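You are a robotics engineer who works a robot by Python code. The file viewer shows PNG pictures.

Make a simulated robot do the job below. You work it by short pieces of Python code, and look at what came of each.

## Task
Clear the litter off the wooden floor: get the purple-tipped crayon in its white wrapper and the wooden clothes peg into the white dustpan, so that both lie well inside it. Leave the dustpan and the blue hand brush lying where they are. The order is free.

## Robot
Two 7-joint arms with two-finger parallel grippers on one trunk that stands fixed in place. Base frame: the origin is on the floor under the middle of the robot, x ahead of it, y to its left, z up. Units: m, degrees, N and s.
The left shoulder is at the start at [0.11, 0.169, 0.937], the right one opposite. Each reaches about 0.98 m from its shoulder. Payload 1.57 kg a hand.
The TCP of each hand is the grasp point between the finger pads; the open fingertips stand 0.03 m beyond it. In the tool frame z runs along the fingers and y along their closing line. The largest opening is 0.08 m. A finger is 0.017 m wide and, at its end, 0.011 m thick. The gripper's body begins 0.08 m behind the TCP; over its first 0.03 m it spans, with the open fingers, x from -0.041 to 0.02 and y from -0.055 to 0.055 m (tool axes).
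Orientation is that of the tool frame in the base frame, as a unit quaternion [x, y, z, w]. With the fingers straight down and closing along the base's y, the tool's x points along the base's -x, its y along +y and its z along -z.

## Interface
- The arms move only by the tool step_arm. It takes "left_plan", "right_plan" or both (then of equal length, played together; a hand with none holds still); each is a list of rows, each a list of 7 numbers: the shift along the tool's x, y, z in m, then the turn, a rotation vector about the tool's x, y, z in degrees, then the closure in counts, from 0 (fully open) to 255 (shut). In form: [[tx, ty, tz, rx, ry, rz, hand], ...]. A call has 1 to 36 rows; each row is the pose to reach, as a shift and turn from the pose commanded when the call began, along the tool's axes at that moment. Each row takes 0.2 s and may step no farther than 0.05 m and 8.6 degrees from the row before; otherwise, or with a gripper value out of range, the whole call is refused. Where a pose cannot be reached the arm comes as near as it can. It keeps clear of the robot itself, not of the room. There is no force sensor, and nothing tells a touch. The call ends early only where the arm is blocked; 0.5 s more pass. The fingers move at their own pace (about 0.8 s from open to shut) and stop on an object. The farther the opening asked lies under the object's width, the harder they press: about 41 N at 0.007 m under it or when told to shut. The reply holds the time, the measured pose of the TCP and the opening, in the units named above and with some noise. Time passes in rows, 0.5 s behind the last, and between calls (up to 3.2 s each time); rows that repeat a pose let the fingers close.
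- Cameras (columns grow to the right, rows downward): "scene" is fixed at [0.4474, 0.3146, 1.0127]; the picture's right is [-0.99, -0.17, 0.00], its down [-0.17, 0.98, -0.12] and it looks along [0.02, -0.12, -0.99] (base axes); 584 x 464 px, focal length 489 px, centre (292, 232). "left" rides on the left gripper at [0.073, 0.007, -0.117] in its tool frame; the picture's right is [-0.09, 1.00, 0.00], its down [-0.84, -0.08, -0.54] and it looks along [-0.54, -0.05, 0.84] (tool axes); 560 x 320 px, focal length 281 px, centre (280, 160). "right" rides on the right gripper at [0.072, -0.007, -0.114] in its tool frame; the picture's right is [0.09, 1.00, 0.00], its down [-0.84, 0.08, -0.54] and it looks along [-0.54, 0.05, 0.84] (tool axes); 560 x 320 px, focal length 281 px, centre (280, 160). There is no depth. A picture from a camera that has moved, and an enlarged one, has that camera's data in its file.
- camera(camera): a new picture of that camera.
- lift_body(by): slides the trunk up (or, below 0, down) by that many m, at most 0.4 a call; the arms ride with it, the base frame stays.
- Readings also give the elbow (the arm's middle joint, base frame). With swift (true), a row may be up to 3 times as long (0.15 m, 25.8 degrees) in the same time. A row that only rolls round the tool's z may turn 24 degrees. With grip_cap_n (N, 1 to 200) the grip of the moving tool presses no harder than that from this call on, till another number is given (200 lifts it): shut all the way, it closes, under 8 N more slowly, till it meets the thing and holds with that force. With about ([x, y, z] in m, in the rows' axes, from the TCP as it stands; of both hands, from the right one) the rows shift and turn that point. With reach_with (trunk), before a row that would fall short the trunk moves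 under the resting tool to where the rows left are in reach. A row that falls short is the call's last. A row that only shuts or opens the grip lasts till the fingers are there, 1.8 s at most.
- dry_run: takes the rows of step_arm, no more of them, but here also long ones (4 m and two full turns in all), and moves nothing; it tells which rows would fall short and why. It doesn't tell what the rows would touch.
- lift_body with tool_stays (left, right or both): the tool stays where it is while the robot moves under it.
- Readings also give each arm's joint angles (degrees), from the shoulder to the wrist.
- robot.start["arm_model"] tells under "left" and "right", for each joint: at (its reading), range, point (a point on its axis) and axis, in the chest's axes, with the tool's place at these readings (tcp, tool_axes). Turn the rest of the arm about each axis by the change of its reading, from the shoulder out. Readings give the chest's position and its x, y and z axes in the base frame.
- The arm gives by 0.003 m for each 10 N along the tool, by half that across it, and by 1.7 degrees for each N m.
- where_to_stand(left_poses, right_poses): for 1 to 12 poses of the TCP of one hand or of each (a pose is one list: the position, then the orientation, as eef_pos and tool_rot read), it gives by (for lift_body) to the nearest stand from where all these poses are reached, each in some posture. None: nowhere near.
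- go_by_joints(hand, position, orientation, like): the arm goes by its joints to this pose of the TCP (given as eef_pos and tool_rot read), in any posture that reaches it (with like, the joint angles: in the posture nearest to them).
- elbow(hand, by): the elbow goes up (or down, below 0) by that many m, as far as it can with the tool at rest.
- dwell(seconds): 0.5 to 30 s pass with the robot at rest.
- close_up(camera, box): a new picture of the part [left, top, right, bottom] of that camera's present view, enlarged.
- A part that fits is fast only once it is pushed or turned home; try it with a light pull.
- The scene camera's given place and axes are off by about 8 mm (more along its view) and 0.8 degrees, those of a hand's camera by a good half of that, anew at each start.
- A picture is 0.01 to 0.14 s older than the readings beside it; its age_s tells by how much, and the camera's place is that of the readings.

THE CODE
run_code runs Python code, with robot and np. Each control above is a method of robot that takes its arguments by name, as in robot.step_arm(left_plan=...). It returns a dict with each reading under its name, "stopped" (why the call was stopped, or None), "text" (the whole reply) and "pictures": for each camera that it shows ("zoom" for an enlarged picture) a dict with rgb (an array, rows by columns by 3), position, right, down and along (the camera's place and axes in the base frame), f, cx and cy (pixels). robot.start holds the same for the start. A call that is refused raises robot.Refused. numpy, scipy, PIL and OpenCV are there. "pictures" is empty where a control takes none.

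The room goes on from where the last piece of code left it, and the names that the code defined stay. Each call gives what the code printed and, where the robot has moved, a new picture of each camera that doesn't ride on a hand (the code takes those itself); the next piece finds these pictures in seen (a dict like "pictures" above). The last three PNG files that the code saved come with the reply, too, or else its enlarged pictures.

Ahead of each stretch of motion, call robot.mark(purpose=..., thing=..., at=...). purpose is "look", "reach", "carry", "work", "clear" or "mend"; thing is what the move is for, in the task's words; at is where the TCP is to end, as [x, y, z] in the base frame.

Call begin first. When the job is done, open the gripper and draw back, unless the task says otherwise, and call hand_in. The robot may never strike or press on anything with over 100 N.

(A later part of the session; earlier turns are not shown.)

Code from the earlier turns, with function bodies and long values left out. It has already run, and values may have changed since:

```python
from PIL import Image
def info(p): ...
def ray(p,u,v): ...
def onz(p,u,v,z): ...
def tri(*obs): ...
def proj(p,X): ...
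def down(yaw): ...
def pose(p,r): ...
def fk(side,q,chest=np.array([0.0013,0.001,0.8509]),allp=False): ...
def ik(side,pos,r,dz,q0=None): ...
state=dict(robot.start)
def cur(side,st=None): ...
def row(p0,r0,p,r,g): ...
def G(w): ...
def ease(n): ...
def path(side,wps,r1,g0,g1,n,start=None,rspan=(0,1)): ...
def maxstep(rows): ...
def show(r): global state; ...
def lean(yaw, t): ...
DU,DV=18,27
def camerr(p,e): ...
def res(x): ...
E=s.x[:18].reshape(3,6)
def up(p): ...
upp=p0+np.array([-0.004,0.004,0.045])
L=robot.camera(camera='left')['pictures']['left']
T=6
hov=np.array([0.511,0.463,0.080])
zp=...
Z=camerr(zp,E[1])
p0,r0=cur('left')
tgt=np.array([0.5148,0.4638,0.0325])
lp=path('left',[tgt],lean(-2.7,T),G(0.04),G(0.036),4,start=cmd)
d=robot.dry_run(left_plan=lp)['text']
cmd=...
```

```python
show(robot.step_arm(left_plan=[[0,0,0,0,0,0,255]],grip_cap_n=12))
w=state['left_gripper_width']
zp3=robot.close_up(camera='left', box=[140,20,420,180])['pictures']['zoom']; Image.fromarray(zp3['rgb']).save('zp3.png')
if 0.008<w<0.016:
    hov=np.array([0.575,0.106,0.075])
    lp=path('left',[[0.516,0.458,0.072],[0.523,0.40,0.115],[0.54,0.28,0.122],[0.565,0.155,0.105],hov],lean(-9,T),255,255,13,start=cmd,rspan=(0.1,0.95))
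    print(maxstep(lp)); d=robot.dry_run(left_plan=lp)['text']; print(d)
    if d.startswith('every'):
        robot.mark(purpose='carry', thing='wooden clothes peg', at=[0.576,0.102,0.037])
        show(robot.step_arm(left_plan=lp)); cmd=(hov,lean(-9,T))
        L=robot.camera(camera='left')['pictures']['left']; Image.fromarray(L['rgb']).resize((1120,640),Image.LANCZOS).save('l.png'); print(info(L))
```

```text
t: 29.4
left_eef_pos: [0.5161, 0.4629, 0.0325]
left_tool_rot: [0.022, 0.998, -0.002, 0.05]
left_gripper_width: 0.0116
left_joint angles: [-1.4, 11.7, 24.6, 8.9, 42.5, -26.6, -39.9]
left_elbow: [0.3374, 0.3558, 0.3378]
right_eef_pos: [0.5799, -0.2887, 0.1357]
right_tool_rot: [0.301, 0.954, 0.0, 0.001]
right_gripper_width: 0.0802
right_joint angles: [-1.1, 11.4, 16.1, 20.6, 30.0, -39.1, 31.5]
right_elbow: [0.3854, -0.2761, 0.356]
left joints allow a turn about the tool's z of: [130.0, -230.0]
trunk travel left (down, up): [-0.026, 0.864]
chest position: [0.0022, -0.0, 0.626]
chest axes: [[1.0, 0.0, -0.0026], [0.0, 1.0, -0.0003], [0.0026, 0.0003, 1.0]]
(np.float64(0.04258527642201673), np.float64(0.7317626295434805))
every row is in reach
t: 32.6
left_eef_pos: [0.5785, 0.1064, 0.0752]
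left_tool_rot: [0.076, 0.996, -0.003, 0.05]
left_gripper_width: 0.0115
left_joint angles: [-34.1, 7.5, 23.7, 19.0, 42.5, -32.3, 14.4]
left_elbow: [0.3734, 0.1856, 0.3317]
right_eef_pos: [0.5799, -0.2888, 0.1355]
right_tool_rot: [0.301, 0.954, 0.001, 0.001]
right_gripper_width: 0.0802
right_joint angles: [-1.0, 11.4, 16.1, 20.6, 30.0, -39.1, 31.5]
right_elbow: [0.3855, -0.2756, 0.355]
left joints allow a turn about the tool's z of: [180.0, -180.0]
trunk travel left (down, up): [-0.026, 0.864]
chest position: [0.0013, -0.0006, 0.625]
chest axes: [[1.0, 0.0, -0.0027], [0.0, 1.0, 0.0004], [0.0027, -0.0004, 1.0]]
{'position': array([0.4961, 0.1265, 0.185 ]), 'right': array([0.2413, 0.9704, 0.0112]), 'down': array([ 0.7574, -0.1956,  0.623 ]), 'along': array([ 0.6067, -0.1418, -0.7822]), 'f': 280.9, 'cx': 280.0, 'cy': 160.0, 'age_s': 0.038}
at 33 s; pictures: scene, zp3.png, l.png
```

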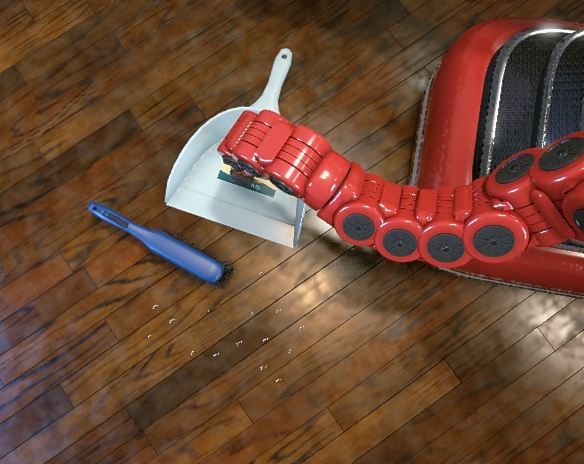

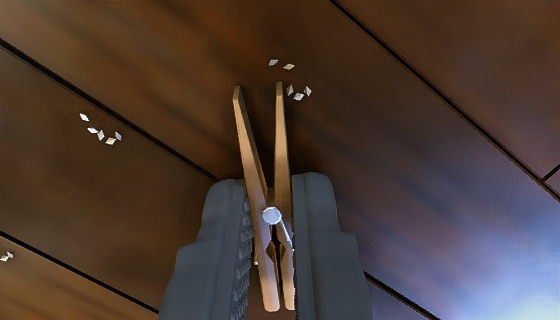

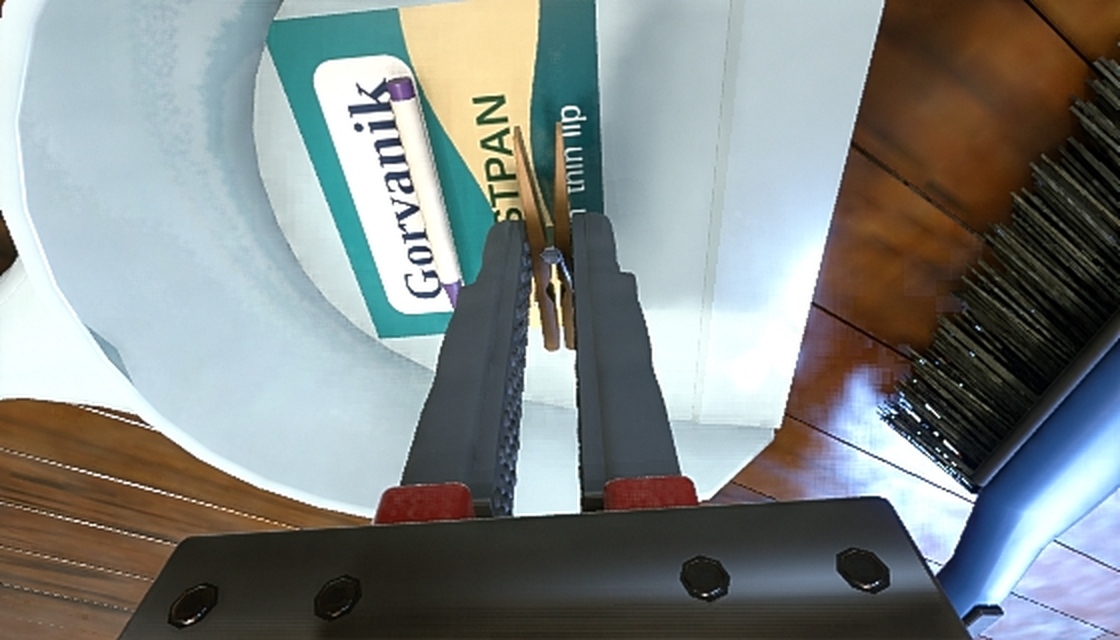

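```python
tgt=np.array([0.574,0.101,0.0371]); r=lean(-9,T)
lp=path('left',[tgt],r,255,255,4,start=cmd)
d=robot.dry_run(left_plan=lp)['text']; print(d)
assert d.startswith('every')
robot.mark(purpose='carry', thing='wooden clothes peg', at=[float(x) for x in tgt])
show(robot.step_arm(left_plan=lp)); cmd=(tgt,r)
L=robot.camera(camera='left')['pictures']['left']; Image.fromarray(L['rgb']).save('l0.png')
assert state['stopped'] is None and abs(state['left_eef_pos'][2]-0.0371)<0.003
end=np.array([0.52,0.29,0.17])
rows=path('left',[[0.572,0.105,0.08],[0.555,0.18,0.14],end],lean(0,15),0,0,9,start=cmd,rspan=(0.2,1))
for i,rw in enumerate(rows): rw[6]=int(G(0.026)*min(1,max(0,(7-i)/5)))
lp=[[0,0,0,0,0,0,G(0.026)]]+rows
d=robot.dry_run(left_plan=lp)['text']; print(maxstep(lp),d)
assert d.startswith('every')
robot.mark(purpose='clear', thing='wooden clothes peg', at=[float(x) for x in end])
show(robot.step_arm(left_plan=lp)); cmd=(end,lean(0,15))
zf=robot.close_up(camera='scene', box=[140,85,350,255])['pictures']['zoom']; Image.fromarray(zf['rgb']).save('zf.png')
```

```text
every row is in reach
t: 34.1
left_eef_pos: [0.5749, 0.0998, 0.0368]
left_tool_rot: [0.076, 0.996, -0.003, 0.053]
left_gripper_width: 0.0115
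left_joint angles: [-37.3, 7.3, 22.1, 16.9, 39.0, -29.7, 12.9]
left_elbow: [0.3697, 0.1758, 0.314]
right_eef_pos: [0.5799, -0.2888, 0.1355]
right_tool_rot: [0.301, 0.954, 0.001, 0.001]
right_gripper_width: 0.0802
right_joint angles: [-1.0, 11.4, 16.1, 20.6, 30.0, -39.1, 31.5]
right_elbow: [0.3855, -0.2756, 0.355]
left joints allow a turn about the tool's z of: [180.0, -180.0]
trunk travel left (down, up): [-0.026, 0.864]
chest position: [0.0013, -0.0006, 0.625]
chest axes: [[1.0, 0.0, -0.0027], [0.0, 1.0, 0.0004], [0.0027, -0.0004, 1.0]]
(np.float64(0.03966564417541272), np.float64(2.264080582011146)) every row is in reach
t: 36.9
left_eef_pos: [0.521, 0.289, 0.1689]
left_tool_rot: [0.0, 0.991, 0.001, 0.13]
left_gripper_width: 0.0799
left_joint angles: [8.8, 4.6, 30.3, 29.6, 65.2, -33.9, 17.1]
left_elbow: [0.2739, 0.3449, 0.3743]
right_eef_pos: [0.5798, -0.2887, 0.1356]
right_tool_rot: [0.301, 0.954, 0.0, 0.001]
right_gripper_width: 0.0802
right_joint angles: [-1.1, 11.4, 16.1, 20.5, 29.9, -39.0, 31.4]
right_elbow: [0.3844, -0.2796, 0.354]
left joints allow a turn about the tool's z of: [190.0, -160.0]
trunk travel left (down, up): [-0.026, 0.864]
chest position: [0.0008, -0.0011, 0.6259]
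chest axes: [[1.0, 0.0, -0.0024], [0.0, 1.0, -0.0001], [0.0024, 0.0001, 1.0]]
at 37 s; pictures: scene, l0.png, zf.png
```

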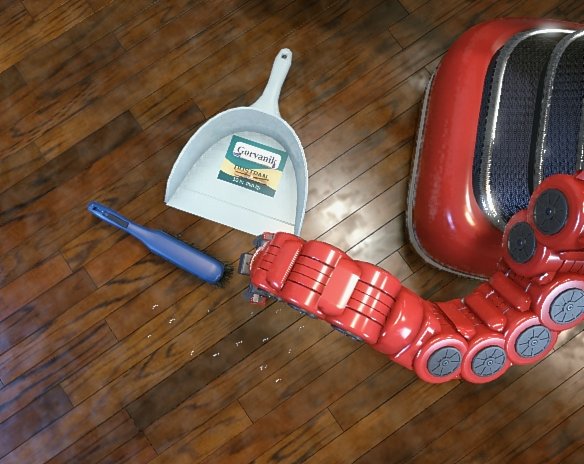

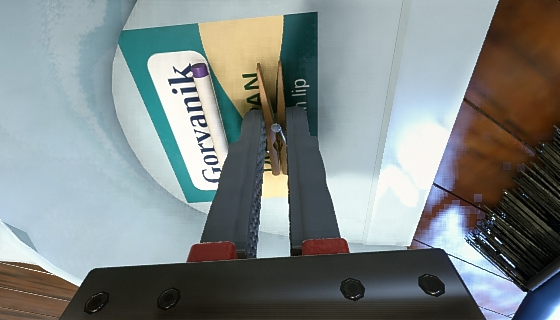

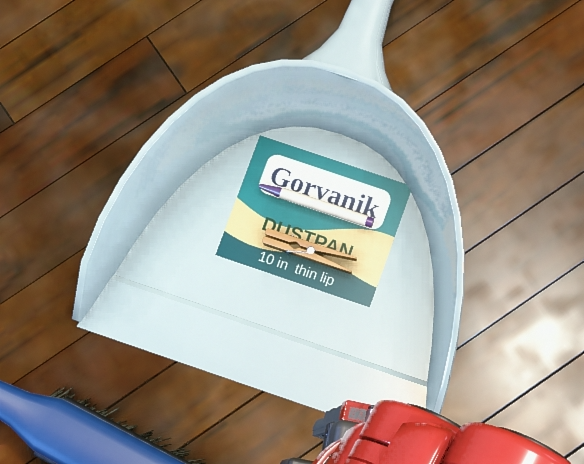

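Request:
hand_in()

```text
Handed in.
```

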